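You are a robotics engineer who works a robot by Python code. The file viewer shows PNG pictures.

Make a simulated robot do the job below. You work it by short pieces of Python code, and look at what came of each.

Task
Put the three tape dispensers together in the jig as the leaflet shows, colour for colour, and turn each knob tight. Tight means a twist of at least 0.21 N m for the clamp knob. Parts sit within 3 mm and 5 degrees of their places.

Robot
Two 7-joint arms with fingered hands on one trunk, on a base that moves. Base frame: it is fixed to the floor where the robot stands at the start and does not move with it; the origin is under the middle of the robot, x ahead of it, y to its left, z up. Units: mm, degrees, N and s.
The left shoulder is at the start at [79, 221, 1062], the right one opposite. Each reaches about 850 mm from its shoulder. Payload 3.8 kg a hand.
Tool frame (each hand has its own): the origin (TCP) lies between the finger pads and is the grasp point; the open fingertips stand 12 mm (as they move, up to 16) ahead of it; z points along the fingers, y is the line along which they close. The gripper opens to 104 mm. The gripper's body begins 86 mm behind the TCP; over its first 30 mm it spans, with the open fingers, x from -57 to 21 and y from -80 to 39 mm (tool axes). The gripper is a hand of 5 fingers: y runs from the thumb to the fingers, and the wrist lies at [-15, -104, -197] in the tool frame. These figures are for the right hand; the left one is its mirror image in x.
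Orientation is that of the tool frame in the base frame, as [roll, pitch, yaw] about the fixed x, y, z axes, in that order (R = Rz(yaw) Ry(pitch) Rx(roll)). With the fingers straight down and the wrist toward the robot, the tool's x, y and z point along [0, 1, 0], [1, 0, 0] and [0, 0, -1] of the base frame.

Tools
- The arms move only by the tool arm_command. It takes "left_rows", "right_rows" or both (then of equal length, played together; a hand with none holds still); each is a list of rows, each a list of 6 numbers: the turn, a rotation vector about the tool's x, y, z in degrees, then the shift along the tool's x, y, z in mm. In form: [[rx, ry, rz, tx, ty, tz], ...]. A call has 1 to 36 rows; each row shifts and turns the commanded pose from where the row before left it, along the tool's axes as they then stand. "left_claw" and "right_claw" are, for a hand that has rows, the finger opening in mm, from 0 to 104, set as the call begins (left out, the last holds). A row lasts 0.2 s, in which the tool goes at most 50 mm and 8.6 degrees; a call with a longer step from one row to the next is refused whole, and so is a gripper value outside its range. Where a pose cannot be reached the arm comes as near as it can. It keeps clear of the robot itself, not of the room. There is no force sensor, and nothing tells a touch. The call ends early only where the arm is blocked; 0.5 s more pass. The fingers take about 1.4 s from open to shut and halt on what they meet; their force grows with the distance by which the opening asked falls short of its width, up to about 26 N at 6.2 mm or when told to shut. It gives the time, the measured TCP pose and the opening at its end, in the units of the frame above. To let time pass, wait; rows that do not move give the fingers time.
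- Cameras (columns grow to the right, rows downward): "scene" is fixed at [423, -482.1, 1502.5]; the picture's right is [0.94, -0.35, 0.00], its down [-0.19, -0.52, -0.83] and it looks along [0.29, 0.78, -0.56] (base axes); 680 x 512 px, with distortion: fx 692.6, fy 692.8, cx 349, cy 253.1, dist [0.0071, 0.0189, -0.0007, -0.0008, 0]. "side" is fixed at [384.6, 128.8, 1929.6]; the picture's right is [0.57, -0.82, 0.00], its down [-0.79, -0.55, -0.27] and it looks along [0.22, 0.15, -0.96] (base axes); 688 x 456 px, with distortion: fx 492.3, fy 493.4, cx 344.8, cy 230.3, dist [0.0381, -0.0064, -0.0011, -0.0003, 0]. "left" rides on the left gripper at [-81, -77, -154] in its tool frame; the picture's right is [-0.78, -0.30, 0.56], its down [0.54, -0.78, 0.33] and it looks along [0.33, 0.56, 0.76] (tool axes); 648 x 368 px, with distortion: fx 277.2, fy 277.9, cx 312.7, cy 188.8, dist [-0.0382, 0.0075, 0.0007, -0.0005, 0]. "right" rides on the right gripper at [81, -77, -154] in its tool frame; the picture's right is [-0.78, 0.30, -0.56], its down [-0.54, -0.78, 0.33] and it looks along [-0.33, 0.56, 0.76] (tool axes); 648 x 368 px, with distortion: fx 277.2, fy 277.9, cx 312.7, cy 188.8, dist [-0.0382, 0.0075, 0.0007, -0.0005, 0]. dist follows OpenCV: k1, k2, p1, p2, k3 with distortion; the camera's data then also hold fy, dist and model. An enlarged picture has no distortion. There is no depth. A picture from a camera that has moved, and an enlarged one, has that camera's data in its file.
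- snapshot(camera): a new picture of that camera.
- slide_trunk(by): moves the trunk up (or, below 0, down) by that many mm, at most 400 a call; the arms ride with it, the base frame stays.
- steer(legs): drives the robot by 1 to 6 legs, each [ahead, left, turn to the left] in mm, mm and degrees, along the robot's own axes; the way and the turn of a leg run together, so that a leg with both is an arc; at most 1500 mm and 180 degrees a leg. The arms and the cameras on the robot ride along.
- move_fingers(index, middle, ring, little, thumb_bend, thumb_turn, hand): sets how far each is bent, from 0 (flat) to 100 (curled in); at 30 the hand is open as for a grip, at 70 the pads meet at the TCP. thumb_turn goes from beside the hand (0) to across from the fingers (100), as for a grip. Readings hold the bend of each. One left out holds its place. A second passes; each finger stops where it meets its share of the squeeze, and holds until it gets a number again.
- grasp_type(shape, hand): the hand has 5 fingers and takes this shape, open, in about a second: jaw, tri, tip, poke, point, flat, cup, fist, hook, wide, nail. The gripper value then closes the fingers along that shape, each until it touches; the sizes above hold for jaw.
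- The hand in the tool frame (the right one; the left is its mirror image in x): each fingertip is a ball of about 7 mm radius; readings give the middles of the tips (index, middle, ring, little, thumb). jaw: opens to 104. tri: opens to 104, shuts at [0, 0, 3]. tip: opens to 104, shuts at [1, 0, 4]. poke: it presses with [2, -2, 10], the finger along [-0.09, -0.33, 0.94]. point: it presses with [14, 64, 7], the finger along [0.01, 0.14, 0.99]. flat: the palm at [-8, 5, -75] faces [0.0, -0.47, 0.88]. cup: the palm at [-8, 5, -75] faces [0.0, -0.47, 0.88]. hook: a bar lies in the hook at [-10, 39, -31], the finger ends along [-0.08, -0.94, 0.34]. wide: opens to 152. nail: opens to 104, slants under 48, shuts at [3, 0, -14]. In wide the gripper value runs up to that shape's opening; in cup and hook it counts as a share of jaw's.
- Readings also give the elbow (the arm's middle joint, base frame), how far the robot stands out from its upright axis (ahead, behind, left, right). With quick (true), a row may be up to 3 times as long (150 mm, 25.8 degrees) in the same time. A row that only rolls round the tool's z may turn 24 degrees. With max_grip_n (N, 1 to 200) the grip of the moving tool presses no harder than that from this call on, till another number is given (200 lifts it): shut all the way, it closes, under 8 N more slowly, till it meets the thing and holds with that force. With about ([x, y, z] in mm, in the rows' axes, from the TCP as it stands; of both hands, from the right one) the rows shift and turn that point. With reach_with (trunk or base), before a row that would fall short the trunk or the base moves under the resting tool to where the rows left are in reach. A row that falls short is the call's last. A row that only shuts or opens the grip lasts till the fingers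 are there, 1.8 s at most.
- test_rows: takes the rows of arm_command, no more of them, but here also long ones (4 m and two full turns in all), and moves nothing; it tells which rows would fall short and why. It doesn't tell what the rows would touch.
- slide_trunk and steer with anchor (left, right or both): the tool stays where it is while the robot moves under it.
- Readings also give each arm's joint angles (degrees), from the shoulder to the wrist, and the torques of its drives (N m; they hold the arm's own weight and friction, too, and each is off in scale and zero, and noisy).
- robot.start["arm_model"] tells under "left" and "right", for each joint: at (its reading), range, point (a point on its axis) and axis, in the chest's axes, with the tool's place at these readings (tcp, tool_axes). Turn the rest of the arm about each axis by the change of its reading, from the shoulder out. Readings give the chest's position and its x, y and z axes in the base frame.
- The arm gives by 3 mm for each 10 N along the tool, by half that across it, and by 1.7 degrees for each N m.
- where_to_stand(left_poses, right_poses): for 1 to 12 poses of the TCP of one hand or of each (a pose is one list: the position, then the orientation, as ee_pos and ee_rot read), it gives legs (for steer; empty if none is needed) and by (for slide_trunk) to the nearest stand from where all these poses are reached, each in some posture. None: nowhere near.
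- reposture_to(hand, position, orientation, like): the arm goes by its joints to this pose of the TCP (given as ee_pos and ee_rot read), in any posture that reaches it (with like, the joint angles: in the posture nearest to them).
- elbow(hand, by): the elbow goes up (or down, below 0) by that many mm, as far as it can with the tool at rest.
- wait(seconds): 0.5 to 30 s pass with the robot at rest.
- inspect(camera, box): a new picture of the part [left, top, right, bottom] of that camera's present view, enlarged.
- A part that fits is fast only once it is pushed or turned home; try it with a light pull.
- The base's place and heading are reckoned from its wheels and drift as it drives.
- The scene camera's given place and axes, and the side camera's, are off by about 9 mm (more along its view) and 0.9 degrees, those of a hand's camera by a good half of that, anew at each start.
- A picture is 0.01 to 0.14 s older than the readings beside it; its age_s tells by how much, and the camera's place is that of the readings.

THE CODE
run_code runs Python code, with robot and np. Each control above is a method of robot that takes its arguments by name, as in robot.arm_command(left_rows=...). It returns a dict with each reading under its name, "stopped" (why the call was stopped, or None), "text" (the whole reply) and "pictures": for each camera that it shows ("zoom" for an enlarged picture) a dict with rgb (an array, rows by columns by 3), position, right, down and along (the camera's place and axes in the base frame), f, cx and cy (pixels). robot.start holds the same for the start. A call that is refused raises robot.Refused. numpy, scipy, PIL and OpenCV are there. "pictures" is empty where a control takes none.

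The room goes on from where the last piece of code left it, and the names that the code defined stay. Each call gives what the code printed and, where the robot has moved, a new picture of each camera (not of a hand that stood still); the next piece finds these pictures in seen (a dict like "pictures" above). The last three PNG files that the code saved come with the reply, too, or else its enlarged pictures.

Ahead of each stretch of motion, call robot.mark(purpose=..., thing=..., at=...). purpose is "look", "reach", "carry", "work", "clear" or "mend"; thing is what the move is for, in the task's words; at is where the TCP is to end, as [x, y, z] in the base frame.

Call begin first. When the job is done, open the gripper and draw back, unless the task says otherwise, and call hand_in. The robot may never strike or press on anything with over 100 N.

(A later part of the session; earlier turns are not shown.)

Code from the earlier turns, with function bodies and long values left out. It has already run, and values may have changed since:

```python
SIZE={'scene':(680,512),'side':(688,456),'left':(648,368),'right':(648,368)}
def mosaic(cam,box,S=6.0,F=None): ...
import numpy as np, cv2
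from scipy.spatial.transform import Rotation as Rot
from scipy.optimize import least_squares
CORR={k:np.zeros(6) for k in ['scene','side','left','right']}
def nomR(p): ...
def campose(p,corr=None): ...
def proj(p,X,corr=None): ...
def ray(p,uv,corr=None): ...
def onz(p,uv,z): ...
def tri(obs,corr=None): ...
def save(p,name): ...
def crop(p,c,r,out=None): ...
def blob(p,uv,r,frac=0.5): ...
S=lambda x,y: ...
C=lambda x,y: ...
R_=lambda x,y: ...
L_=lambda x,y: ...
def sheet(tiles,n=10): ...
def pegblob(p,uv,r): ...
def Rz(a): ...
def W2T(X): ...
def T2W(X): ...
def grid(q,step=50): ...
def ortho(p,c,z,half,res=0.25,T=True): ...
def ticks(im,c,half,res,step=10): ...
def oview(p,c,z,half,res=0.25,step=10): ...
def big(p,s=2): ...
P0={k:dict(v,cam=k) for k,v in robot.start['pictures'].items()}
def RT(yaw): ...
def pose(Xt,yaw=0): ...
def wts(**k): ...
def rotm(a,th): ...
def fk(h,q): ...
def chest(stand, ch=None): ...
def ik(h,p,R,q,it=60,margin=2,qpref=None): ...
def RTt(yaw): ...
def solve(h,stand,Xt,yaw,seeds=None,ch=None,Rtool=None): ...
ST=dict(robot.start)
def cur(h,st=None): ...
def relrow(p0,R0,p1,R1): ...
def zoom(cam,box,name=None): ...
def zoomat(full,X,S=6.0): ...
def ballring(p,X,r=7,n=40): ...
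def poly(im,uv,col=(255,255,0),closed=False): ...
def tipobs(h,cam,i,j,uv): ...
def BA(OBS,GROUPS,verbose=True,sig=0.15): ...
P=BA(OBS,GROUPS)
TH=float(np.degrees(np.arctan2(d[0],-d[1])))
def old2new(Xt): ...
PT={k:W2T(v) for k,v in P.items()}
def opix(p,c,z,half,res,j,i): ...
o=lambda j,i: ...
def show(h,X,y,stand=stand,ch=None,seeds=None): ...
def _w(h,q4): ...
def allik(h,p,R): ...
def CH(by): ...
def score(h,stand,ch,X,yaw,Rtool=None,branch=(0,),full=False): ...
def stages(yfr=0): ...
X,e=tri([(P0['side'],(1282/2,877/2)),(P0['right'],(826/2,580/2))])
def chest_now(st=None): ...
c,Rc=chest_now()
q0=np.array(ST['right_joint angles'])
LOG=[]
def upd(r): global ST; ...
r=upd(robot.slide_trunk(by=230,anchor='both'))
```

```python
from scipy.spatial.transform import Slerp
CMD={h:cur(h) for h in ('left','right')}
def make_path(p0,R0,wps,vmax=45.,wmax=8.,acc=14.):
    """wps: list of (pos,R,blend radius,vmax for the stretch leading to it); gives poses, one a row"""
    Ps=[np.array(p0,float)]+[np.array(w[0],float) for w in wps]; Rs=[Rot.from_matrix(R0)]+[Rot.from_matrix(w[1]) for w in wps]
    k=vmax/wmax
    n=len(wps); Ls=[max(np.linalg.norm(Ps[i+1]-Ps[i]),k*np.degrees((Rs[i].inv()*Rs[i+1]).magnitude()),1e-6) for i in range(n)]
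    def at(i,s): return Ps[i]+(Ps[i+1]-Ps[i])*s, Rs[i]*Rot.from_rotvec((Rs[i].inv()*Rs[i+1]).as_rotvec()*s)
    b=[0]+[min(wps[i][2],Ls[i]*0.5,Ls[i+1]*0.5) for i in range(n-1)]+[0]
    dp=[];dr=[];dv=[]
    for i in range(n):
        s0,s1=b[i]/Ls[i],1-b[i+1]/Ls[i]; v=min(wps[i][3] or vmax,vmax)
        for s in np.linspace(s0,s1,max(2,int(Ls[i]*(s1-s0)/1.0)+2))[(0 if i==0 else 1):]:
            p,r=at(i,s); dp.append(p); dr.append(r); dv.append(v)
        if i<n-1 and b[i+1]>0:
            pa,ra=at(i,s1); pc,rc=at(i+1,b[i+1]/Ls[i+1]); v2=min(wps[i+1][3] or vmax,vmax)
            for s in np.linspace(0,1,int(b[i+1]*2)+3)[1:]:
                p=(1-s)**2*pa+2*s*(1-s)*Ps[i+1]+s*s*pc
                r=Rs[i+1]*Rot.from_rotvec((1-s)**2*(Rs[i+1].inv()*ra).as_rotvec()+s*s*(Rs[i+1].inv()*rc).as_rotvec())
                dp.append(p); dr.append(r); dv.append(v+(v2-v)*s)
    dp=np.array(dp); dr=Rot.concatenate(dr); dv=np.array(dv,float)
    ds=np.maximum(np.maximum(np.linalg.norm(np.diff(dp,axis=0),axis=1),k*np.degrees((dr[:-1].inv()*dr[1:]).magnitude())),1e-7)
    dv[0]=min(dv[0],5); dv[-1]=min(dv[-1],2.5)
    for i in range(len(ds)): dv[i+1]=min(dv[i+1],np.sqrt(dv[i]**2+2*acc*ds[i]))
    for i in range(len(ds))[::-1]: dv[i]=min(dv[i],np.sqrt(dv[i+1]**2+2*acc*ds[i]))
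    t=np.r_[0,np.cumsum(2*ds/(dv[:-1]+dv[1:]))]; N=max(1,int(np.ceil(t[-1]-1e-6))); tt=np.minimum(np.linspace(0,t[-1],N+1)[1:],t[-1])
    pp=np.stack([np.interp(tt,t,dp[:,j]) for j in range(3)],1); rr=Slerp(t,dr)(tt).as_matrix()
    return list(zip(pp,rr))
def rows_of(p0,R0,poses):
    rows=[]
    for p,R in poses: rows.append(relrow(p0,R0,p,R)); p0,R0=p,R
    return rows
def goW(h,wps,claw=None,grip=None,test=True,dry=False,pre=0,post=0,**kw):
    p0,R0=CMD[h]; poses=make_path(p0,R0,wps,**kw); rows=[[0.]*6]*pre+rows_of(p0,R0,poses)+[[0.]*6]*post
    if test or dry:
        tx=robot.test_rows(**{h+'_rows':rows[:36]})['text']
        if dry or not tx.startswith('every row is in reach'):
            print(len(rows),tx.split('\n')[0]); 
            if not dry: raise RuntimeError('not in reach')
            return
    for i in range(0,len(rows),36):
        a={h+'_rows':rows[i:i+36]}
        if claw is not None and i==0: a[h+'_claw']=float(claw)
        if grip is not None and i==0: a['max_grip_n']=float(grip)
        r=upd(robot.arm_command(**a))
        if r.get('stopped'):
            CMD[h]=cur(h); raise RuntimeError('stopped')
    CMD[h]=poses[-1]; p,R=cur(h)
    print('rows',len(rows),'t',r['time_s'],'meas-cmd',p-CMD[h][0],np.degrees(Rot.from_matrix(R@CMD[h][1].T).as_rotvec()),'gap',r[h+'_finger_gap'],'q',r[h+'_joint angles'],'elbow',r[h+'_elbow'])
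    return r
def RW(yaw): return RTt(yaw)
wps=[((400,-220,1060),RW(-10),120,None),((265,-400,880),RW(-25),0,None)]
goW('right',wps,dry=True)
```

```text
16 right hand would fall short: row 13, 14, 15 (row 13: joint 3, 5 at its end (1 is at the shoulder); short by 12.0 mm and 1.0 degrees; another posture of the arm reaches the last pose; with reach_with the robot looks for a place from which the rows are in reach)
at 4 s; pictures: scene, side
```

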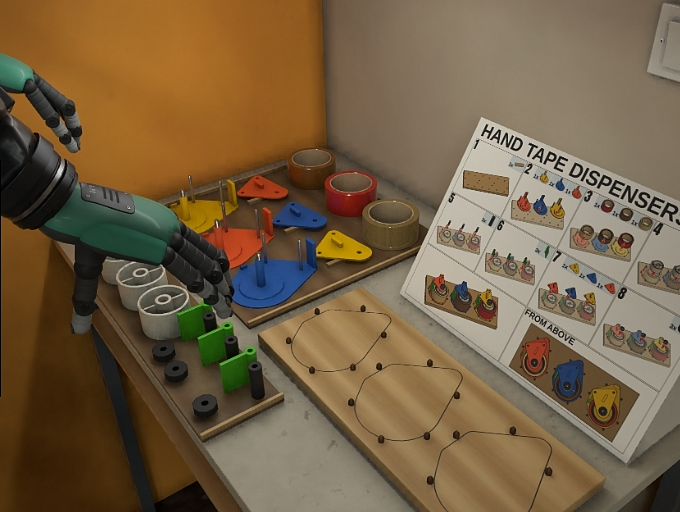

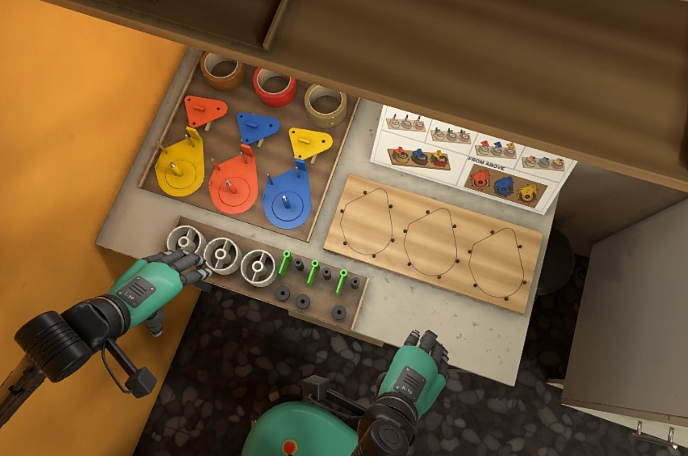

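```python
c,Rc=chest_now()
q0=np.array(ST['right_joint angles'])
for qt in ([-10,25,-10,95,-130,40,-100],[-15,25,0,100,-140,50,-90],[-20,22,10,105,-150,60,-100],[-25,30,0,110,-150,50,-110]):
    print(qt)
    for s in np.linspace(0,1,7):
        x,R,ps,_=fk('right',q0+(np.array(qt)-q0)*s); print('  ',np.round(Rc@x+c),np.round(W2T(Rc@x+c)),np.round(Rc@ps[5]+c),np.round(Rc@ps[3]+c),np.round(Rot.from_matrix(Rc@R).as_euler('xyz',degrees=True)))
```

```text
[-10, 25, -10, 95, -130, 40, -100]
   [ 426.   60. 1124.] [ 426.  -63. 1124.] [ 322.   45. 1321.] [ 301. -284. 1328.] [-180.    0.   90.]
   [ 410.  112. 1106.] [ 425.   -8. 1106.] [ 347.   30. 1304.] [ 294. -290. 1248.] [-168.  -19.   89.]
   [ 420.  131. 1095.] [ 440.    7. 1095.] [ 380.   -5. 1268.] [ 265. -298. 1173.] [-156.  -35.   79.]
   [ 449.  112. 1067.] [ 462.  -20. 1067.] [ 406.  -57. 1207.] [ 215. -307. 1110.] [-139.  -46.   59.]
   [ 478.   53. 1007.] [ 474.  -84. 1007.] [ 409. -124. 1124.] [ 150. -318. 1064.] [-122.  -48.   32.]
   [481. -42. 919.] [ 450. -176.  919.] [ 377. -203. 1033.] [  73. -329. 1040.] [-113.  -44.   11.]
   [ 438. -165.  821.] [ 373. -283.  821.] [ 307. -289.  953.] [  -7. -341. 1039.] [-116.  -38.   -3.]
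[-15, 25, 0, 100, -140, 50, -90]
   [ 426.   60. 1124.] [ 426.  -63. 1124.] [ 322.   45. 1321.] [ 301. -284. 1328.] [-180.    0.   90.]
   [ 413.  111. 1114.] [ 427.  -10. 1114.] [ 344.   28. 1310.] [ 294. -290. 1244.] [-169.  -20.   88.]
   [ 429.  122. 1107.] [ 446.   -5. 1107.] [ 377.  -12. 1279.] [ 262. -299. 1167.] [-156.  -36.   75.]
   [ 465.   88. 1076.] [ 471.  -47. 1076.] [ 405.  -72. 1220.] [ 208. -309. 1103.] [-138.  -45.   51.]
   [ 493.   10. 1008.] [ 476. -130. 1008.] [ 407. -150. 1138.] [ 137. -320. 1059.] [-123.  -44.   25.]
   [ 485. -105.  913.] [ 436. -238.  913.] [ 370. -239. 1050.] [  55. -333. 1038.] [-118.  -38.    5.]
   [ 422. -246.  817.] [ 335. -356.  817.] [ 293. -334.  978.] [ -29. -345. 1044.] [-124.  -31.   -8.]
[-20, 22, 10, 105, -150, 60, -100]
   [ 426.   60. 1124.] [ 426.  -63. 1124.] [ 322.   45. 1321.] [ 301. -284. 1328.] [-180.    0.   90.]
   [ 412.  111. 1122.] [ 427.  -10. 1122.] [ 339.   29. 1317.] [ 293. -288. 1241.] [-171.  -19.   90.]
   [ 432.  116. 1120.] [ 447.  -11. 1120.] [ 372.  -14. 1292.] [ 259. -295. 1161.] [-161.  -35.   78.]
   [ 471.   69. 1086.] [ 472.  -68. 1086.] [ 401.  -82. 1235.] [ 201. -303. 1095.] [-146.  -44.   57.]
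   [ 497.  -26. 1009.] [ 469. -166. 1009.] [ 401. -169. 1153.] [ 124. -314. 1050.] [-134.  -44.   33.]
   [ 472. -159.  905.] [ 408. -287.  905.] [ 359. -266. 1065.] [  36. -325. 1033.] [-133.  -37.   15.]
   [ 381. -317.  811.] [ 276. -412.  811.] [ 271. -367. 1000.] [ -54. -336. 1045.] [-141.  -27.    5.]
[-25, 30, 0, 110, -150, 50, -110]
   [ 426.   60. 1124.] [ 426.  -63. 1124.] [ 322.   45. 1321.] [ 301. -284. 1328.] [-180.    0.   90.]
   [ 407.  106. 1105.] [ 420.  -13. 1105.] [ 338.   25. 1302.] [ 291. -294. 1237.] [-171.  -18.   91.]
   [ 416.  111. 1089.] [ 431.  -11. 1089.] [ 364.  -18. 1264.] [ 251. -307. 1154.] [-162.  -33.   84.]
   [ 442.   72. 1048.] [ 444.  -56. 1048.] [ 380.  -79. 1202.] [ 187. -321. 1091.] [-152.  -43.   68.]
   [455.  -9. 976.] [ 434. -137.  976.] [ 371. -154. 1123.] [ 106. -336. 1052.] [-144.  -44.   50.]
   [ 430. -123.  886.] [ 377. -240.  886.] [ 326. -239. 1047.] [  17. -352. 1044.] [-144.  -40.   37.]
   [ 357. -259.  809.] [ 269. -350.  809.] [ 249. -326.  993.] [ -69. -368. 1067.] [-152.  -31.   31.]
at 4 s; pictures: none, as the robot has not moved
```

```python
def eul(R): return [float(a) for a in Rot.from_matrix(R).as_euler('xyz',degrees=True)]
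qt=np.array([-38,28,12,105,-150,55,-110.])
pp=[]
for s in np.linspace(0,1,9):
    x,R,ps,_=fk('right',q0+(qt-q0)*s); pp.append(Rc@x+c); print('  ',np.round(Rc@x+c),np.round(W2T(Rc@x+c)),np.round(Rc@ps[5]+c),np.round(Rc@ps[3]+c))
pp=np.array(pp); d=pp[-1]-pp[0]; d/=np.linalg.norm(d); print(np.linalg.norm(np.cross(pp-pp[0],d),axis=1))
print('after steer',Rz(-22)@pp[-1]+[205,5,0])
```

```text
[ 426.   60. 1124.] [ 426.  -63. 1124.] [ 322.   45. 1321.] [ 301. -284. 1328.]
   [ 409.   99. 1107.] [ 420.  -21. 1107.] [ 336.   31. 1308.] [ 295. -290. 1252.]
   [ 412.  111. 1093.] [ 426.  -10. 1093.] [ 360.    1. 1281.] [ 269. -299. 1180.]
   [ 429.   93. 1065.] [ 438.  -32. 1065.] [ 382.  -44. 1236.] [ 224. -308. 1119.]
   [ 447.   45. 1014.] [ 441.  -83. 1014.] [ 390. -102. 1173.] [ 164. -318. 1073.]
   [446. -31. 940.] [ 419. -155.  940.] [ 375. -170. 1101.] [  93. -329. 1045.]
   [ 412. -129.  857.] [ 359. -240.  857.] [ 332. -244. 1031.] [  17. -341. 1039.]
   [ 340. -243.  783.] [ 257. -330.  783.] [ 262. -321.  978.] [ -57. -353. 1054.]
   [ 236. -367.  741.] [ 122. -419.  741.] [ 175. -398.  954.] [-123. -364. 1091.]
[  0.    44.14  59.69  65.75  85.18 109.39 113.49  79.37   0.  ]
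after steer [ 285.93 -423.4   741.  ]
at 4 s; pictures: none, as the robot has not moved
```

```python
x,R,ps,_=fk('right',qt); pr=[float(a) for a in Rc@x+c]
robot.mark(purpose='clear',thing='right hand out of the work area',at=pr)
r=upd(robot.reposture_to(hand='right',position=pr,orientation=eul(Rc@R),like=[float(a) for a in qt])); print(r['text'])
CMD['right']=cur('right')
```

```text
time_s: 8.7
left_ee_pos: [315.6, 402.9, 1146.3]
left_ee_rot: [-180.0, 0.1, 90.0]
left_finger_gap: 103.9
left_shape: jaw
left_bend: [30.0, 30.0, 30.0, 30.0, 30.0, 97.0]
left_fingertips: [[-6.0, 58.8, 2.6], [10.6, 59.1, 4.5], [27.3, 60.2, 0.4], [42.8, 56.0, -18.9], [0.7, -58.6, 1.9]]
left_joint angles: [-39.1, 54.0, 61.9, 137.9, 71.9, -84.1, 14.7]
left_joint torques: [2.07, 8.29, 6.0, 1.34, -0.23, 0.68, 0.05]
left_elbow: [-69.9, 473.9, 1182.4]
right_ee_pos: [235.4, -367.0, 740.9]
right_ee_rot: [-149.5, -13.6, 17.8]
right_finger_gap: 103.8
right_shape: jaw
right_bend: [30.0, 30.0, 30.0, 30.0, 30.0, 97.0]
right_fingertips: [[6.6, 57.8, 3.2], [-11.2, 59.2, 4.2], [-27.8, 59.1, -0.2], [-43.4, 56.3, -19.3], [-0.5, -59.1, 2.1]]
right_joint angles: [-38.8, 31.6, 9.8, 104.7, -149.4, 52.9, -106.2]
right_joint torques: [-0.04, 5.22, 4.46, 5.64, 0.26, -0.48, -0.02]
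right_elbow: [-119.9, -378.5, 1102.9]
trunk travel left (down, up): [-380.0, 77.0]
robot x, y, heading: [1.8, 1.6, 0.1]
stands out: [392.0, 326.0, 541.0, 456.0]
chest position: [-24.3, -0.5, 1308.3]
chest axes: [[0.9999, 0.0, -0.0171], [0.0, 1.0, 0.0], [0.0171, 0.0, 0.9999]]
at 9 s; pictures: scene, right, side
```

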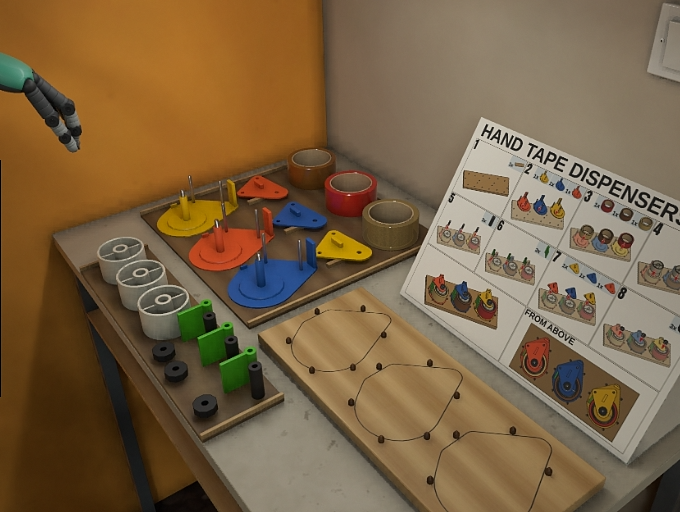

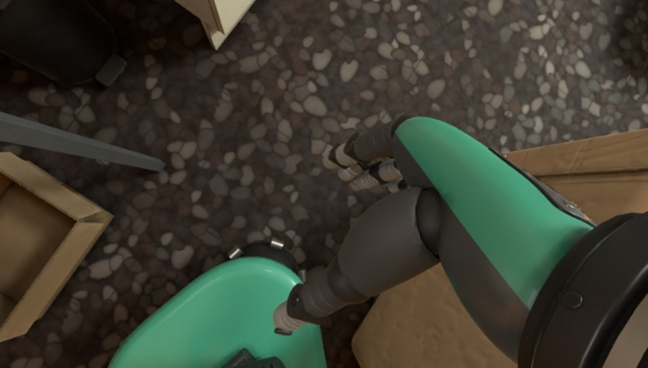

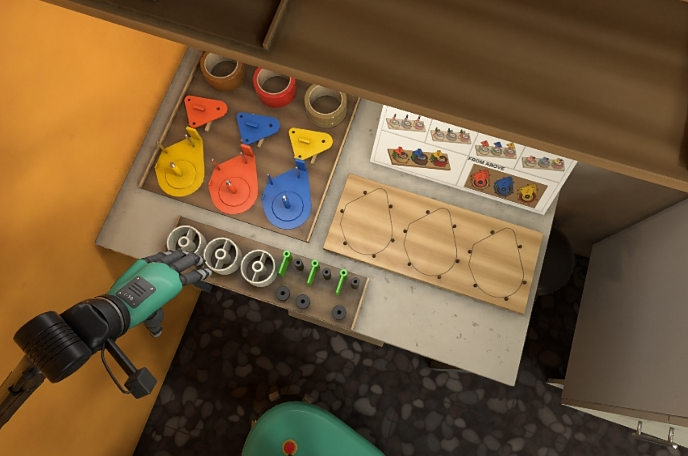

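```python
pr_=dict(seen['right'],cam='right'); save(big(pr_,2.5),'a.png')
print(pr_['position'],pr_['right'],pr_['down'],pr_['along'])
for uv in [(352,340),(378,300),(440,265),(507,154),(647,129),(365,367),(112,216),(163,168),(235,254),(277,243),(325,360),(215,48)]:
    print(uv,[np.round(onz(pr_,uv,z)[:2]) for z in (0,150,300,450,600)])
z=zoom('right',[320,240,520,368],'b.png'); z=zoom('right',[490,100,648,230],'c.png')
```

```text
[ 275.9 -367.5  926.6] [-0.63 -0.77  0.14] [-0.78  0.63 -0.02] [-0.07 -0.12 -0.99]
(352, 340) [array([-291., -242.]), array([-200., -261.]), array([-109., -280.]), array([ -18., -299.]), array([  73., -317.])]
(378, 300) [array([-247., -399.]), array([-163., -392.]), array([ -79., -386.]), array([   5., -379.]), array([  88., -372.])]
(440, 265) [array([-310., -653.]), array([-216., -605.]), array([-122., -557.]), array([ -28., -510.]), array([  66., -462.])]
(507, 154) [array([ -173., -1132.]), array([ -101., -1007.]), array([ -29., -881.]), array([  43., -756.]), array([ 115., -631.])]
(647, 129) [array([ -519., -1755.]), array([ -391., -1528.]), array([ -263., -1302.]), array([ -135., -1076.]), array([  -7., -850.])]
(365, 367) [array([-398., -216.]), array([-290., -239.]), array([-181., -262.]), array([ -73., -285.]), array([  35., -308.])]
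(112, 216) [array([532.,  76.]), array([489.,   6.]), array([447., -65.]), array([ 405., -135.]), array([ 363., -205.])]
(163, 168) [array([ 552., -136.]), array([ 507., -172.]), array([ 461., -208.]), array([ 415., -244.]), array([ 370., -280.])]
(235, 254) [array([ 196., -134.]), array([ 208., -171.]), array([ 220., -207.]), array([ 232., -243.]), array([ 245., -279.])]
(277, 243) [array([ 135., -260.]), array([ 157., -276.]), array([ 179., -292.]), array([ 201., -308.]), array([ 223., -324.])]
(325, 360) [array([-279., -130.]), array([-190., -167.]), array([-101., -204.]), array([ -12., -241.]), array([  77., -278.])]
(215, 48) [array([ 760., -507.]), array([ 680., -483.]), array([ 601., -459.]), array([ 522., -435.]), array([ 443., -410.])]
at 9 s; pictures: a.png, b.png, c.png
```

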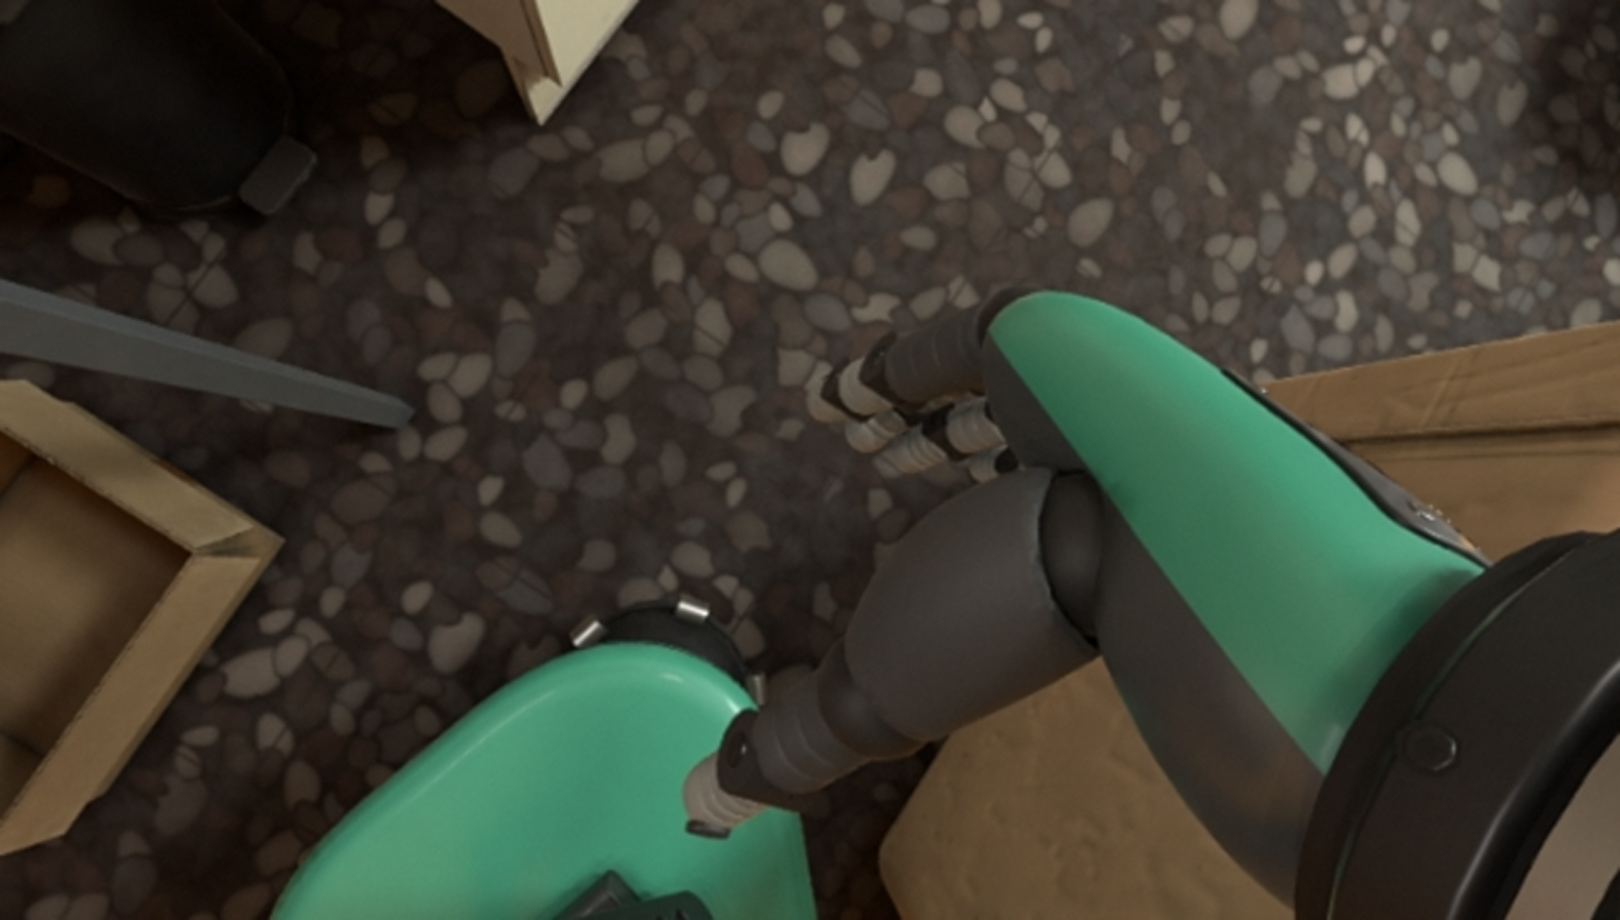

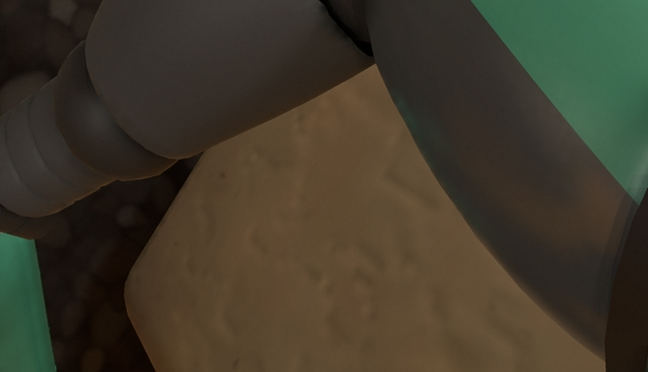

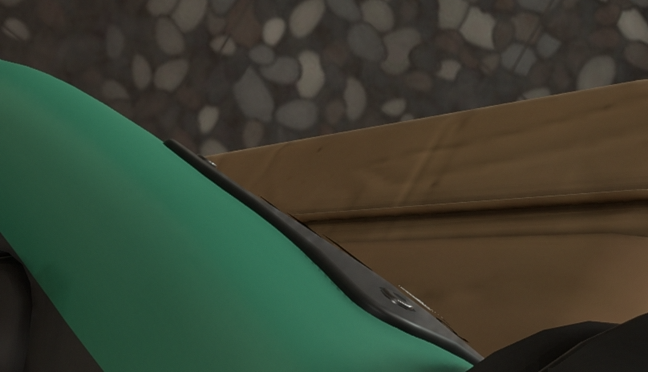

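```python
robot.mark(purpose='reach',thing='blue frame',at=[548,433,1146])
r=upd(robot.steer(legs=[[190,70,-5.6]])); print(r['text'])
```

```text
time_s: 10.7
left_ee_pos: [542.4, 429.5, 1146.9]
left_ee_rot: [179.9, 0.0, 84.2]
left_finger_gap: 103.9
left_shape: jaw
left_bend: [30.0, 30.0, 30.0, 30.0, 30.0, 97.0]
left_fingertips: [[-6.0, 58.8, 2.6], [10.6, 59.1, 4.5], [27.3, 60.2, 0.4], [42.8, 56.0, -18.9], [0.7, -58.6, 1.9]]
left_joint angles: [-39.1, 54.0, 61.9, 137.9, 71.9, -84.1, 14.7]
left_joint torques: [1.72, 7.71, 6.33, 1.47, -0.31, 0.75, 0.01]
left_elbow: [167.3, 541.7, 1185.4]
right_ee_pos: [383.9, -326.6, 742.2]
right_ee_rot: [-149.5, -13.7, 11.9]
right_finger_gap: 103.8
right_shape: jaw
right_bend: [30.0, 30.0, 30.0, 30.0, 30.0, 97.0]
right_fingertips: [[6.6, 57.8, 3.2], [-11.2, 59.2, 4.2], [-27.8, 59.1, -0.2], [-43.4, 56.3, -19.3], [-0.5, -59.1, 2.1]]
right_joint angles: [-38.8, 31.7, 9.8, 104.7, -149.4, 52.9, -106.2]
right_joint torques: [-0.05, 4.81, 4.4, 5.54, 0.2, -0.48, 0.0]
right_elbow: [31.3, -302.2, 1100.4]
trunk travel left (down, up): [-379.0, 77.0]
robot x, y, heading: [190.7, 60.2, -5.9]
stands out: [390.0, 367.0, 540.0, 456.0]
chest position: [161.7, 65.1, 1308.8]
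chest axes: [[0.9947, -0.1021, -0.0152], [0.1021, 0.9948, 0.0003], [0.0151, -0.0018, 0.9999]]
at 11 s; pictures: scene, right, left, side
```

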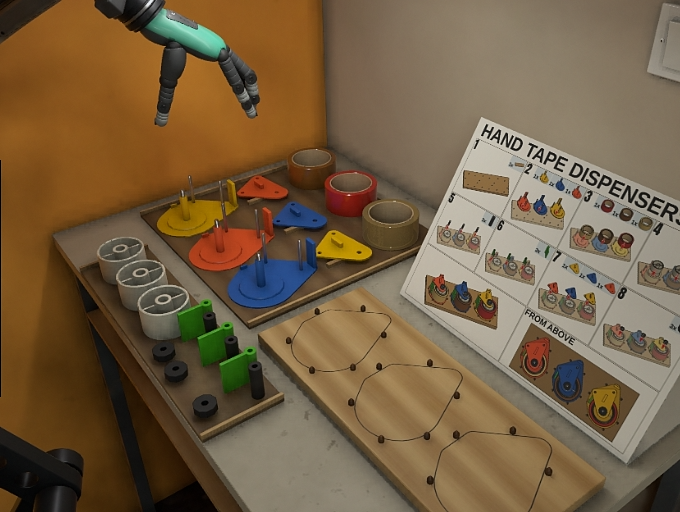

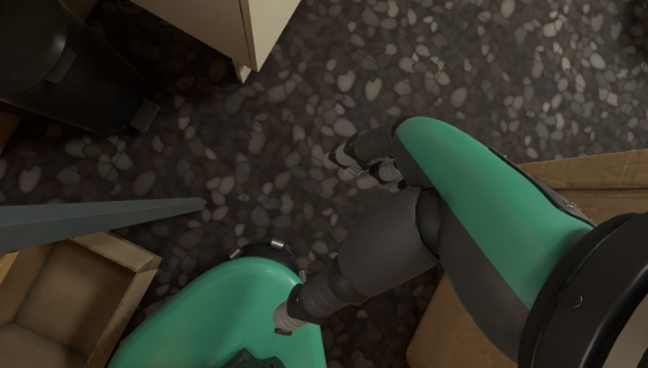

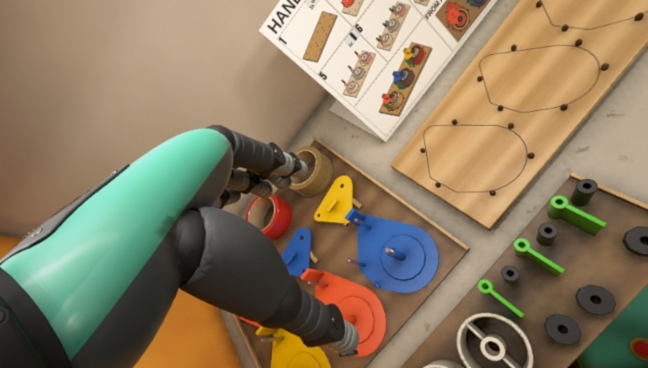

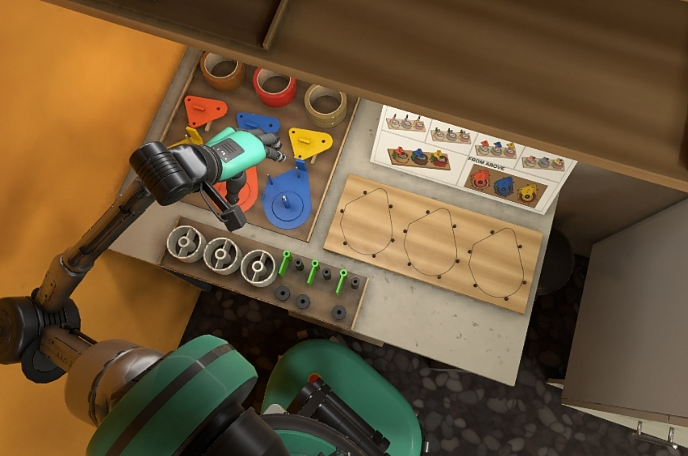

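```python
SIM=np.zeros(7); C0=np.array([650.,300,900])
def odo2map(p,R=None,sim=None):
    s=SIM if sim is None else sim; Rs=Rot.from_rotvec(np.radians(s[:3])).as_matrix()
    q=(1+s[6]/1000)*((np.asarray(p,float)-C0)@Rs.T)+C0+s[3:6]
    return q if R is None else (q,Rs@R)
def map2odo(p,R=None):
    s=SIM; Rs=Rot.from_rotvec(np.radians(s[:3])).as_matrix()
    q=((np.asarray(p,float)-C0-s[3:6])@Rs)/(1+s[6]/1000)+C0
    return q if R is None else (q,Rs.T@R)
def campose(p,corr=None,sim=None):
    d=(corr or CORR)[p['cam']]
    R=nomR(p); t=np.array(p['position'],float)
    R2=R@Rot.from_rotvec(np.radians(d[:3])).as_matrix(); t2=t+R@d[3:]
    if p.get('ep'): t2,R2=odo2map(t2,R2,sim)
    if p.get('own') is not None:
        e=p['own']; t2=t2+e[3:]; R2=Rot.from_rotvec(np.radians(e[:3])).as_matrix()@R2
    return R2,t2
def zoom(cam,box,name=None):
    r=robot.inspect(camera=cam,box=[int(round(b)) for b in box])
    p=dict(r['pictures']['zoom']); p['cam']=cam
    if cam in('left','right'): p['ep']=1
    if name: save(p,name)
    return p
def snap(cam):
    r=robot.snapshot(camera=cam); p=dict(r['pictures'][cam]); p['cam']=cam
    if cam in('left','right'): p['ep']=1
    return p
def meta(p): return {k:v for k,v in p.items() if k!='rgb'}
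def cover_zooms(full,pts,S=3.0,margin=14):
    """few enlarged pictures that hold all the given map points"""
    cam=full['cam']; W,H=SIZE[cam]; w,h=W/S,H/S; R,t=campose(full)
    uv={k:proj(full,X) for k,X in pts.items() if ((X-t)@R)[2]>40 and np.linalg.norm(((X-t)@R)[:2])/((X-t)@R)[2]<1.5}
    todo={k:u for k,u in uv.items() if 8<u[0]<W-8 and 8<u[1]<H-8}; out={}
    while todo:
        best=None; U=np.array(list(todo.values())); ks=list(todo)
        for l in np.linspace(0,W-w,25):
            for tp in np.linspace(0,H-h,17):
                m=(U[:,0]>l+(margin if l>0 else 0))&(U[:,0]<l+w-(margin if l<W-w-1 else 0))&(U[:,1]>tp+(margin if tp>0 else 0))&(U[:,1]<tp+h-(margin if tp<H-h-1 else 0))
                if best is None or m.sum()>best[0]: best=(m.sum(),l,tp,m)
        if best[0]==0: break
        z=zoom(cam,[best[1],best[2],best[1]+w,best[2]+h])
        for k,mm in zip(ks,best[3]):
            if mm: out[k]=z; del todo[k]
    return out
LM={k:P[k] for k in P}
def detect(z,k,X,guess=None):
    R,t=campose(z); c=(X-t)@R; uv=proj(z,X) if guess is None else guess
    rmm=9 if k[:3]=='peg' else 8.5 if k[:3]=='hub' else 7 if k[:3]=='kno' else 5.5
    r=int(rmm*z['f']/c[2]); F=pegblob if k[:3]=='peg' else blob
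    u=F(z,uv,r); u=F(z,u,r)
    return u,r
def pnp(obs,full):
    def res(e):
        out=[]
        for z,uv,X in obs:
            R,t=campose(dict(meta(z),own=e)); c=(X-t)@R
            out+=[c[0]-c[2]*(uv[0]-z['cx'])/z['f'],c[1]-c[2]*(uv[1]-z['cy'])/z['f']]
        return np.array(out)
    s=least_squares(res,np.zeros(6),loss='soft_l1',f_scale=0.2); return s.x,res(s.x).reshape(-1,2)
VIEWS=[]
def locate(full=None,keys=None,S=3.0,show='v.png',tol=0.6):
    full=full or snap('left')
    zs=cover_zooms(full,{k:LM[k] for k in (keys or LM)},S); obs=[]; ks=[]; tiles=[]
    for k,z in zs.items():
        try:
            u,r=detect(z,k,LM[k])
            if not np.isfinite(u).all(): continue
        except Exception as e: continue
        obs.append((meta(z),u,LM[k])); ks.append(k)
        q=crop(z,u,int(r*1.3),70); im=q['rgb'].copy(); cv2.drawMarker(im,(35,35),(255,255,0),cv2.MARKER_CROSS,7,1); cv2.putText(im,k,(1,9),0,0.35,(255,255,255)); tiles.append(im)
    e,rs=pnp(obs,full); good=np.linalg.norm(rs,axis=1)<tol
    o2=[o for o,g in zip(obs,good) if g]; e,r2=pnp(o2,full)
    for im,g in zip(tiles,good):
        if not g: cv2.rectangle(im,(0,0),(69,69),(255,0,0),2)
    if show: save(sheet(tiles,14),show)
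    print('located: %d of %d, rms %.2f'%(good.sum(),len(good),np.sqrt((r2**2).mean())),'own',e)
    return dict(obs=o2,own=e,pose=cur('left'),full=full)
fl=dict(seen['left'],cam='left',ep=1)
im=big(fl,2)
for k,X in LM.items():
    u=proj(fl,X)*2+0.5; cv2.drawMarker(im,(int(u[0]),int(u[1])),(255,255,0),cv2.MARKER_CROSS,7,1)
save(im,'a.png')
```

```text
at 11 s; pictures: a.png
```

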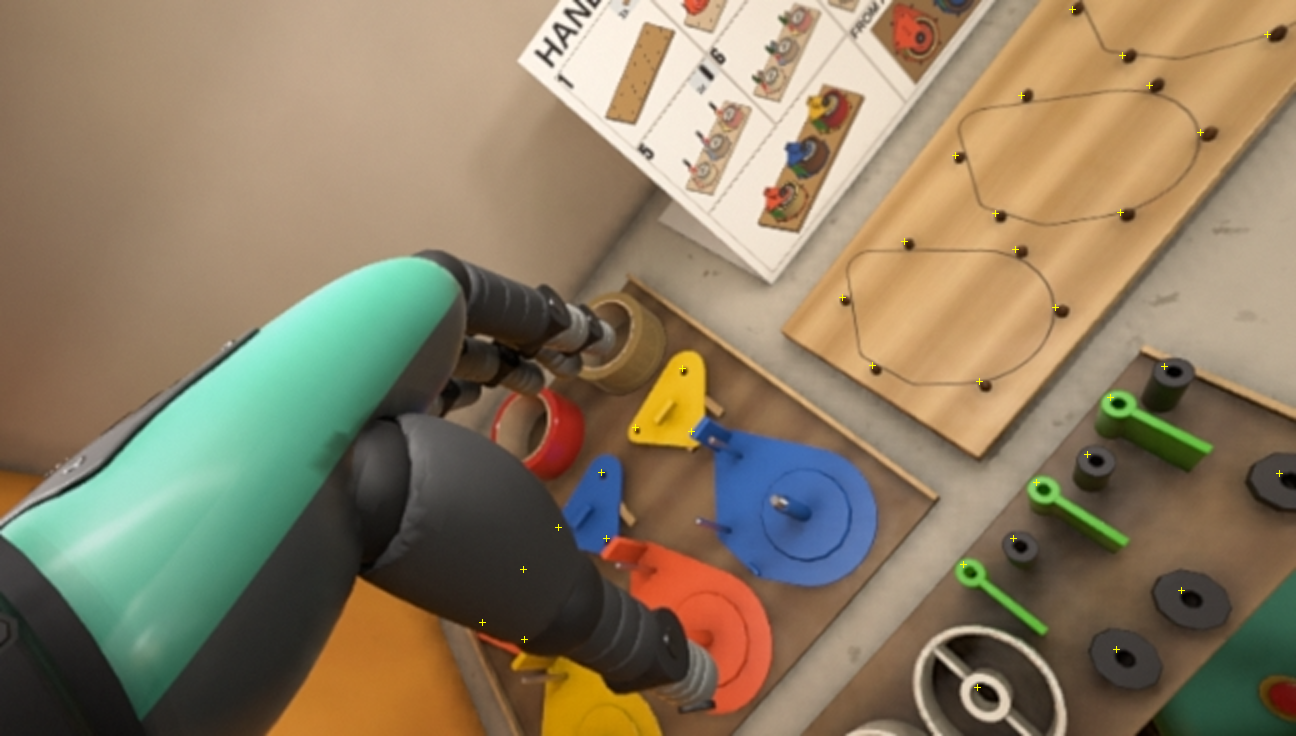

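```python
man={'knob2':(1191,599),'knob1':(1125,658),'flap1':(970,573),'flap3':(1119,404),'rol3':(1174,372),'hub3':(986,695),'peg10':(845,299),'peg22':(1156,86),'peg34':(1277,34),'cyA':(684,370),'cbA':(602,474),'peg14':(985,385)}
def res(x):
    s=np.zeros(7); s[2]=x[0]; s[3:6]=x[1:]
    R,t=campose(fl,None,s); out=[]
    for k,uv in man.items():
        q=dict(meta(fl)); 
        global SIM; SIM=s
        out+=list(proj(q,LM[k])-(np.array(uv)-0.5)/2)
    return np.array(out)
s=least_squares(res,np.zeros(4)); print(s.x,res(s.x)); print(SIM)
V=locate(fl,show='a.png'); VIEWS.append(V)
```

```text
[ 0.03  5.01  0.55 -1.68] [ 0.15 -0.2   0.01  0.04 -0.01 -0.64 -0.26 -0.63 -0.11 -0.5  -0.84  0.66  0.42  0.69  0.37 -0.09  0.24  0.1  -0.08  0.6   0.46  0.63  0.08  0.06]
[ 0.    0.    0.03  5.01  0.55 -1.68  0.  ]
located: 25 of 32, rms 0.17 own [ 0.12  0.03 -0.02  0.64 -1.05  1.01]
at 11 s; pictures: a.png
```

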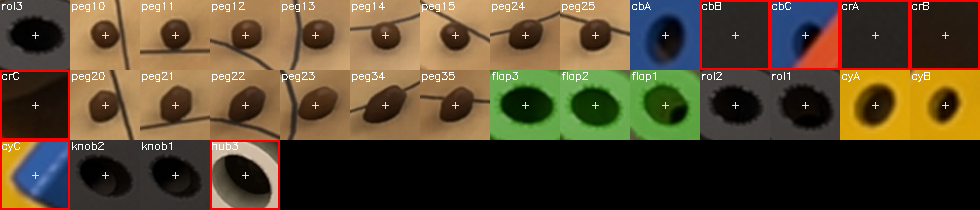

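```python
def toolT(st=None):
    p,R=odo2map(*cur('left',st)); return W2T(p),Rz(TH).T@R
def T2odo(X,R): return map2odo(T2W(X),Rz(TH)@R)
def yawof(R): return float(np.degrees(np.arctan2(R[1,1],R[0,1])))
def mark(purpose,thing,X): robot.mark(purpose=purpose,thing=thing,at=[round(float(a),1) for a in map2odo(T2W(X))])
def go(wps,**kw):
    W=[]
    for w in wps:
        X,o=w[0],w[1]; R=RTt(o) if np.ndim(o)==0 else o
        p,R=T2odo(X,R); W.append((p,R,w[2] if len(w)>2 else 0,w[3] if len(w)>3 else None))
    r=goW('left',W,**kw)
    if r is not None:
        X,R=toolT(); print('   tool T',X,'yaw %.2f'%yawof(R),'elbowT',np.round(W2T(odo2map(r['left_elbow']))))
    return r
CMD['left']=cur('left')
mark('reach','blue frame',(697.7,258.5,880))
r=upd(robot.grasp_type(shape='tri',hand='left'))
for k in ('left_ee_pos','left_finger_gap','left_bend','left_fingertips'): print(k,r[k])
```

```text
left_ee_pos [543.8, 429.7, 1146.4]
left_finger_gap 102.2
left_bend [31.0, 30.0, 94.0, 93.0, 30.0, 97.0]
left_fingertips [[-7.9, 58.9, 3.6], [9.1, 58.9, 4.1], [25.1, -7.0, -53.1], [37.0, -8.6, -56.0], [0.2, -59.5, 1.5]]
at 12 s; pictures: scene, side
```

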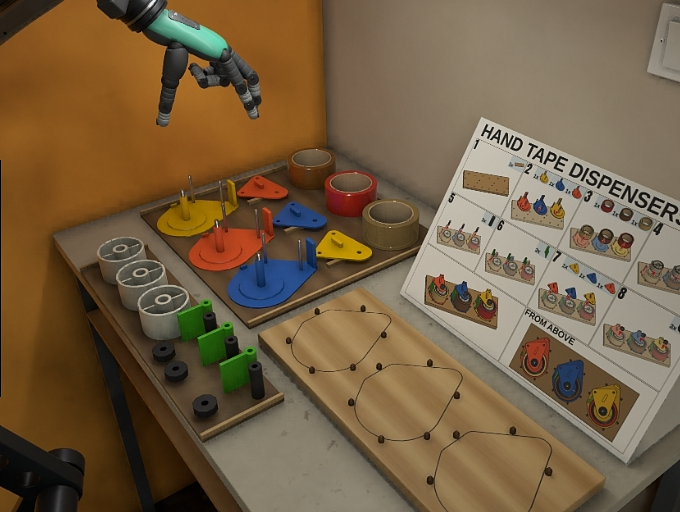

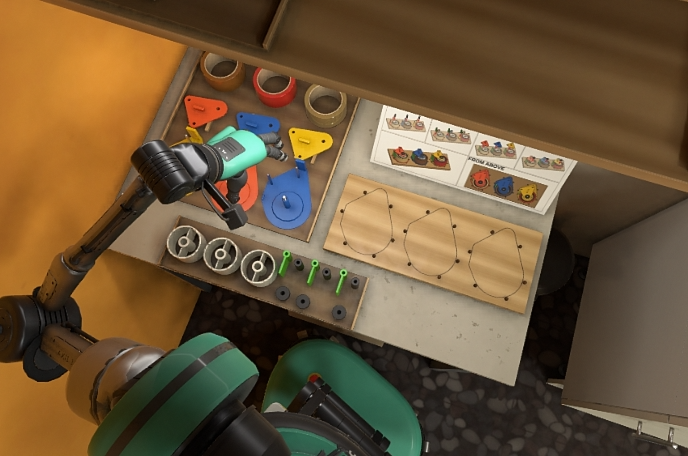

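```python
def over(X,yaw,off=(0.5,1.0)):
    R=RTt(yaw); return np.array(X,float)-R@np.array([off[0],off[1],0])
sb=PT['studB']
go([(over((sb[0],sb[1],930),-5),-5)],claw=40)
print(ST['left_fingertips'])
V=locate(show='a.png'); VIEWS.append(V)
```

```text
rows 8 t 13.7 meas-cmd [ 2.36  0.22 -1.48] [-0.12  0.08 -0.51] gap 39.4 q [-36.1, 52.2, 20.9, 121.8, 32.5, -57.1, 36.8] elbow [170.0, 526.5, 1157.6]
   tool T [699.01 257.65 928.52] yaw -5.51 elbowT [ 317.  456. 1156.]
[[-9.4, 27.3, 4.2], [7.8, 27.4, 3.9], [24.9, -7.6, -54.9], [37.1, -8.1, -60.4], [0.0, -28.0, 2.7]]
located: 6 of 13, rms 0.15 own [ 0.2   0.46 -0.08  1.3  -1.94  2.32]
at 14 s; pictures: scene, left, side, a.png
```

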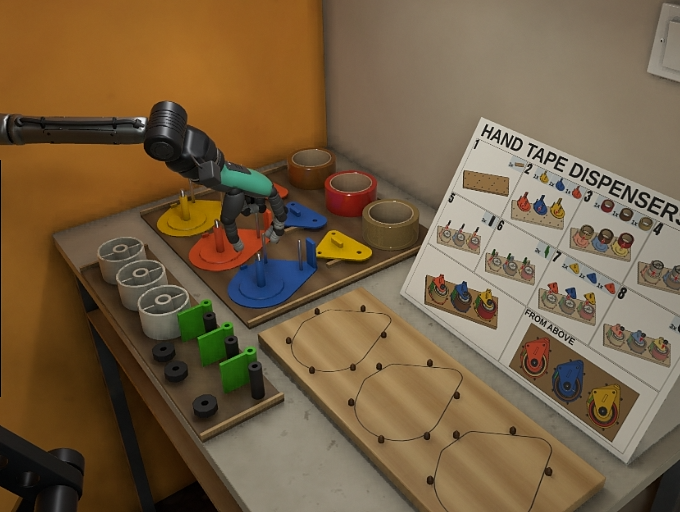

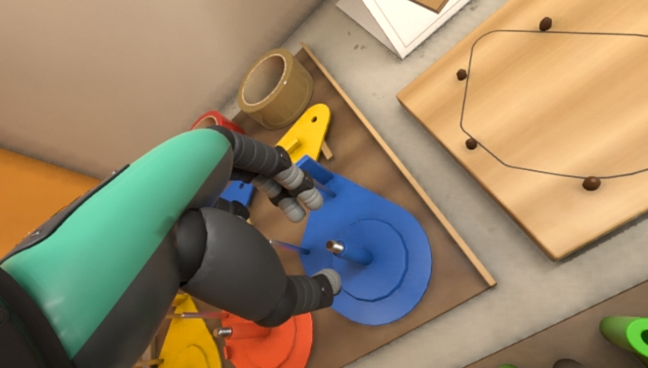

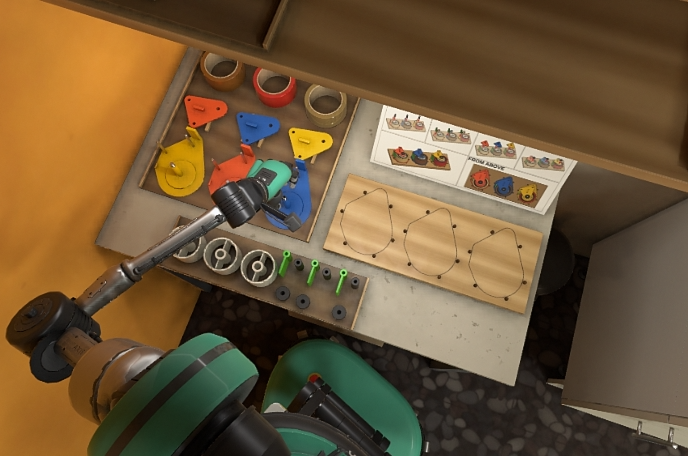

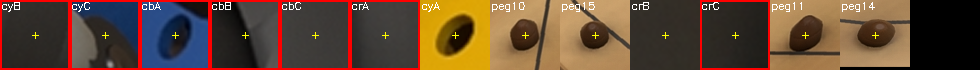

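```python
r=robot.snapshot(camera='left'); print(r.keys()); print(r['text'])
fl=V['full']; print(fl['position'], np.array(seen['left']['position']))
def ring(c,r,n=48,R=None):
    th=np.linspace(0,2*np.pi,n); v=np.c_[r*np.cos(th),r*np.sin(th),0*th]
    return np.array(c,float)+(v if R is None else v@R.T)
def tipsT(st=None):
    X,R=toolT(st); return np.array((st or ST)['left_fingertips'])@R.T+X
def frame_model(c,yaw=0,R=None):
    R=Rz(yaw) if R is None else R; c=np.array(c,float)   # c: stud top
    L=[ring((0,0,0),3.1),ring((0,0,-15.3),4),ring((0,0,-16.3),6.95),ring((0,0,-62.4),6.95),ring((0,0,-62.4),35),ring((0,0,-65.6),55),ring((75.7,0,-6.7),1.5),ring((75.7,0,-65.6),2.5),ring((39.8,54.6,-6.7),1.5),ring((39.8,54.6,-65.6),2.5)]
    return [l@R.T+c for l in L]
def drawT(q,curves,col=(255,255,0),im=None):
    im=np.asarray(q['rgb']).astype(np.uint8).copy() if im is None else im
    for c in curves: poly(im,proj(q,T2W(c)),col)
    return im
def drawtips(q,im,idx=(0,1,4)):
    for X in tipsT()[list(idx)]: poly(im,ballring(q,T2W(X)),(0,255,255))
    return im
def up(q,s):
    o=meta(q); o['rgb']=cv2.resize(np.asarray(q['rgb']).astype(np.uint8),None,fx=s,fy=s,interpolation=cv2.INTER_CUBIC); o['f']=q['f']*s; o['cx']=q['cx']*s+(s-1)/2; o['cy']=q['cy']*s+(s-1)/2
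    if 'fy' in q: o['fy']=q['fy']*s
    return o
za=up(zoomat(fl,T2W(sb+[0,0,5]),2.4),1.6); save(drawtips(za,drawT(za,frame_model(sb))),'a.png')
zc=up(zoomat(P0['scene'],T2W(sb+[0,0,5]),5),1.6); save(drawtips(zc,drawT(zc,frame_model(sb))),'b.png')
```

```text
dict_keys(['stopped', 'text', 'taken', 'pictures'])
taken
[ 530.8  349.4 1085.2] [ 530.8  349.4 1085.2]
at 14 s; pictures: a.png, b.png
```

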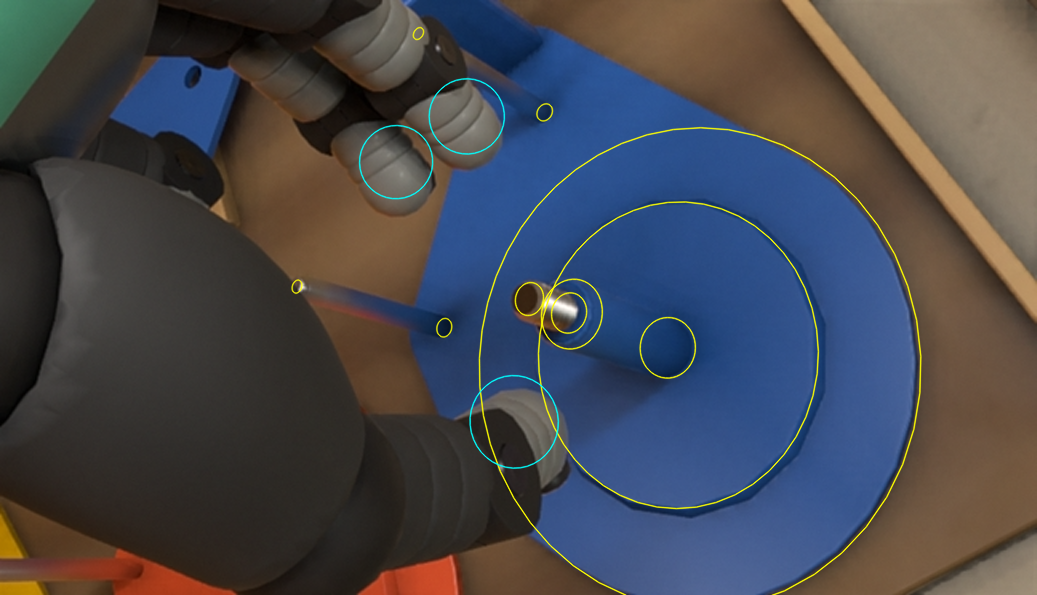

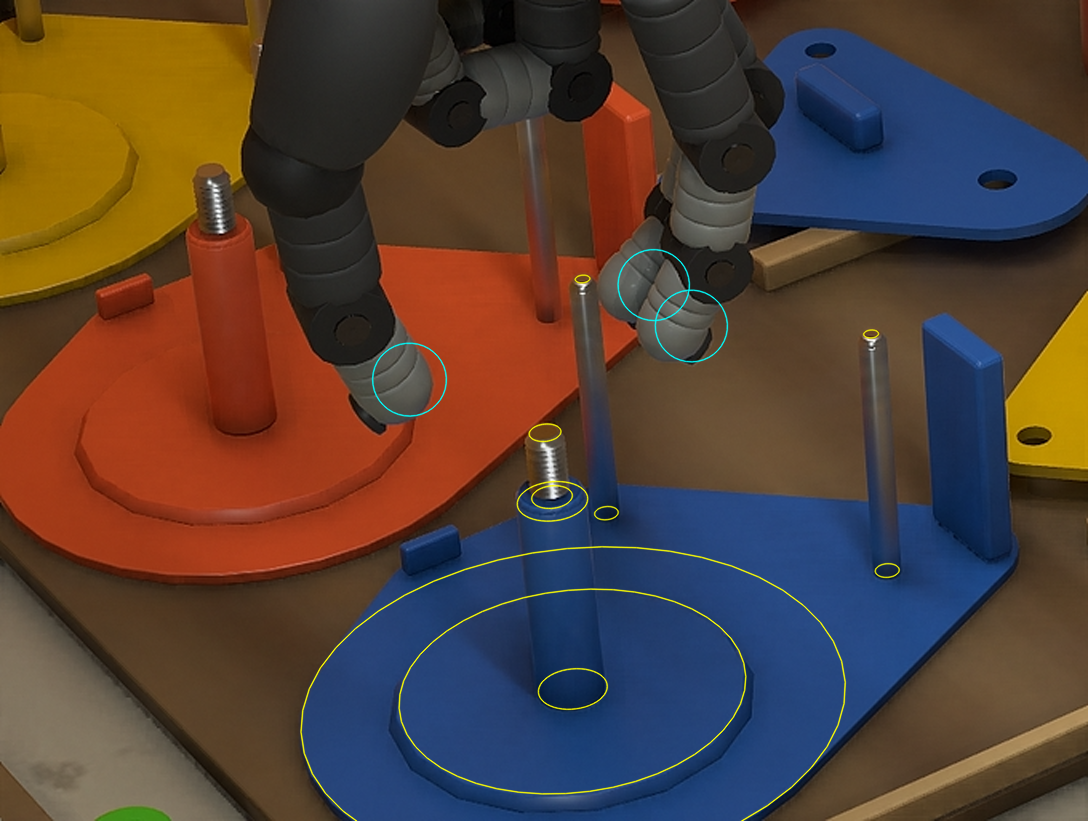

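```python
HE=[]
def addHE(r,h='left'):
    if 'pictures' in r and h in r['pictures'] and h+'_ee_pos' in r:
        p,R=cur(h,r); c=r['pictures'][h]; t=R.T@(np.array(c['position'])-p); Rc=R.T@nomR(c)
        if h=='right': M=np.diag([-1,1,1]); t=M@t; Rc=M@Rc@M
        HE.append((t,Rc))
addHE(robot.start,'left'); addHE(robot.start,'right')
for t,Rc in HE: print(t,Rc.round(4).tolist())
def upd(r):
    global ST
    for k,v in r.items():
        if k not in('pictures','text'): ST[k]=v
    LOG.append({k:v for k,v in r.items() if k!='pictures'}); addHE(r)
    if r.get('stopped'): print('STOPPED:',r['stopped'])
    return r
def tool_from_cam(c):
    t=np.mean([a for a,b in HE],0); Rc=Rot.from_matrix([b for a,b in HE]).mean().as_matrix()
    R=nomR(c)@Rc.T; return np.array(c['position'])-R@t,R
def settle(verbose=True):
    global FL
    FL=snap('left'); p,R=tool_from_cam(FL)
    ST['left_ee_pos']=list(p); ST['left_ee_rot']=eul(R); X,Rt=toolT()
    if verbose: print('settled: meas-cmd',p-CMD['left'][0],np.degrees(Rot.from_matrix(R@CMD['left'][1].T).as_rotvec()),'tool T',X,'yaw %.2f'%yawof(Rt))
    return FL
settle()
save(drawtips(za,drawT(za,frame_model(sb))),'a.png'); save(drawtips(zc,drawT(zc,frame_model(sb))),'b.png')
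```

```text
[ -82.17  -75.9  -154.56] [[-0.7751, 0.5353, 0.3356], [-0.2955, -0.7766, 0.5564], [0.5585, 0.3321, 0.7601]]
[ -81.4  -74.6 -154.5] [[-0.7757, 0.5355, 0.3339], [-0.2969, -0.7766, 0.5557], [0.5569, 0.3319, 0.7614]]
settled: meas-cmd [-1.66 -0.61 -1.47] [-0.21  0.12 -0.32] tool T [694.93 258.   928.53] yaw -5.32
at 14 s; pictures: a.png, b.png
```

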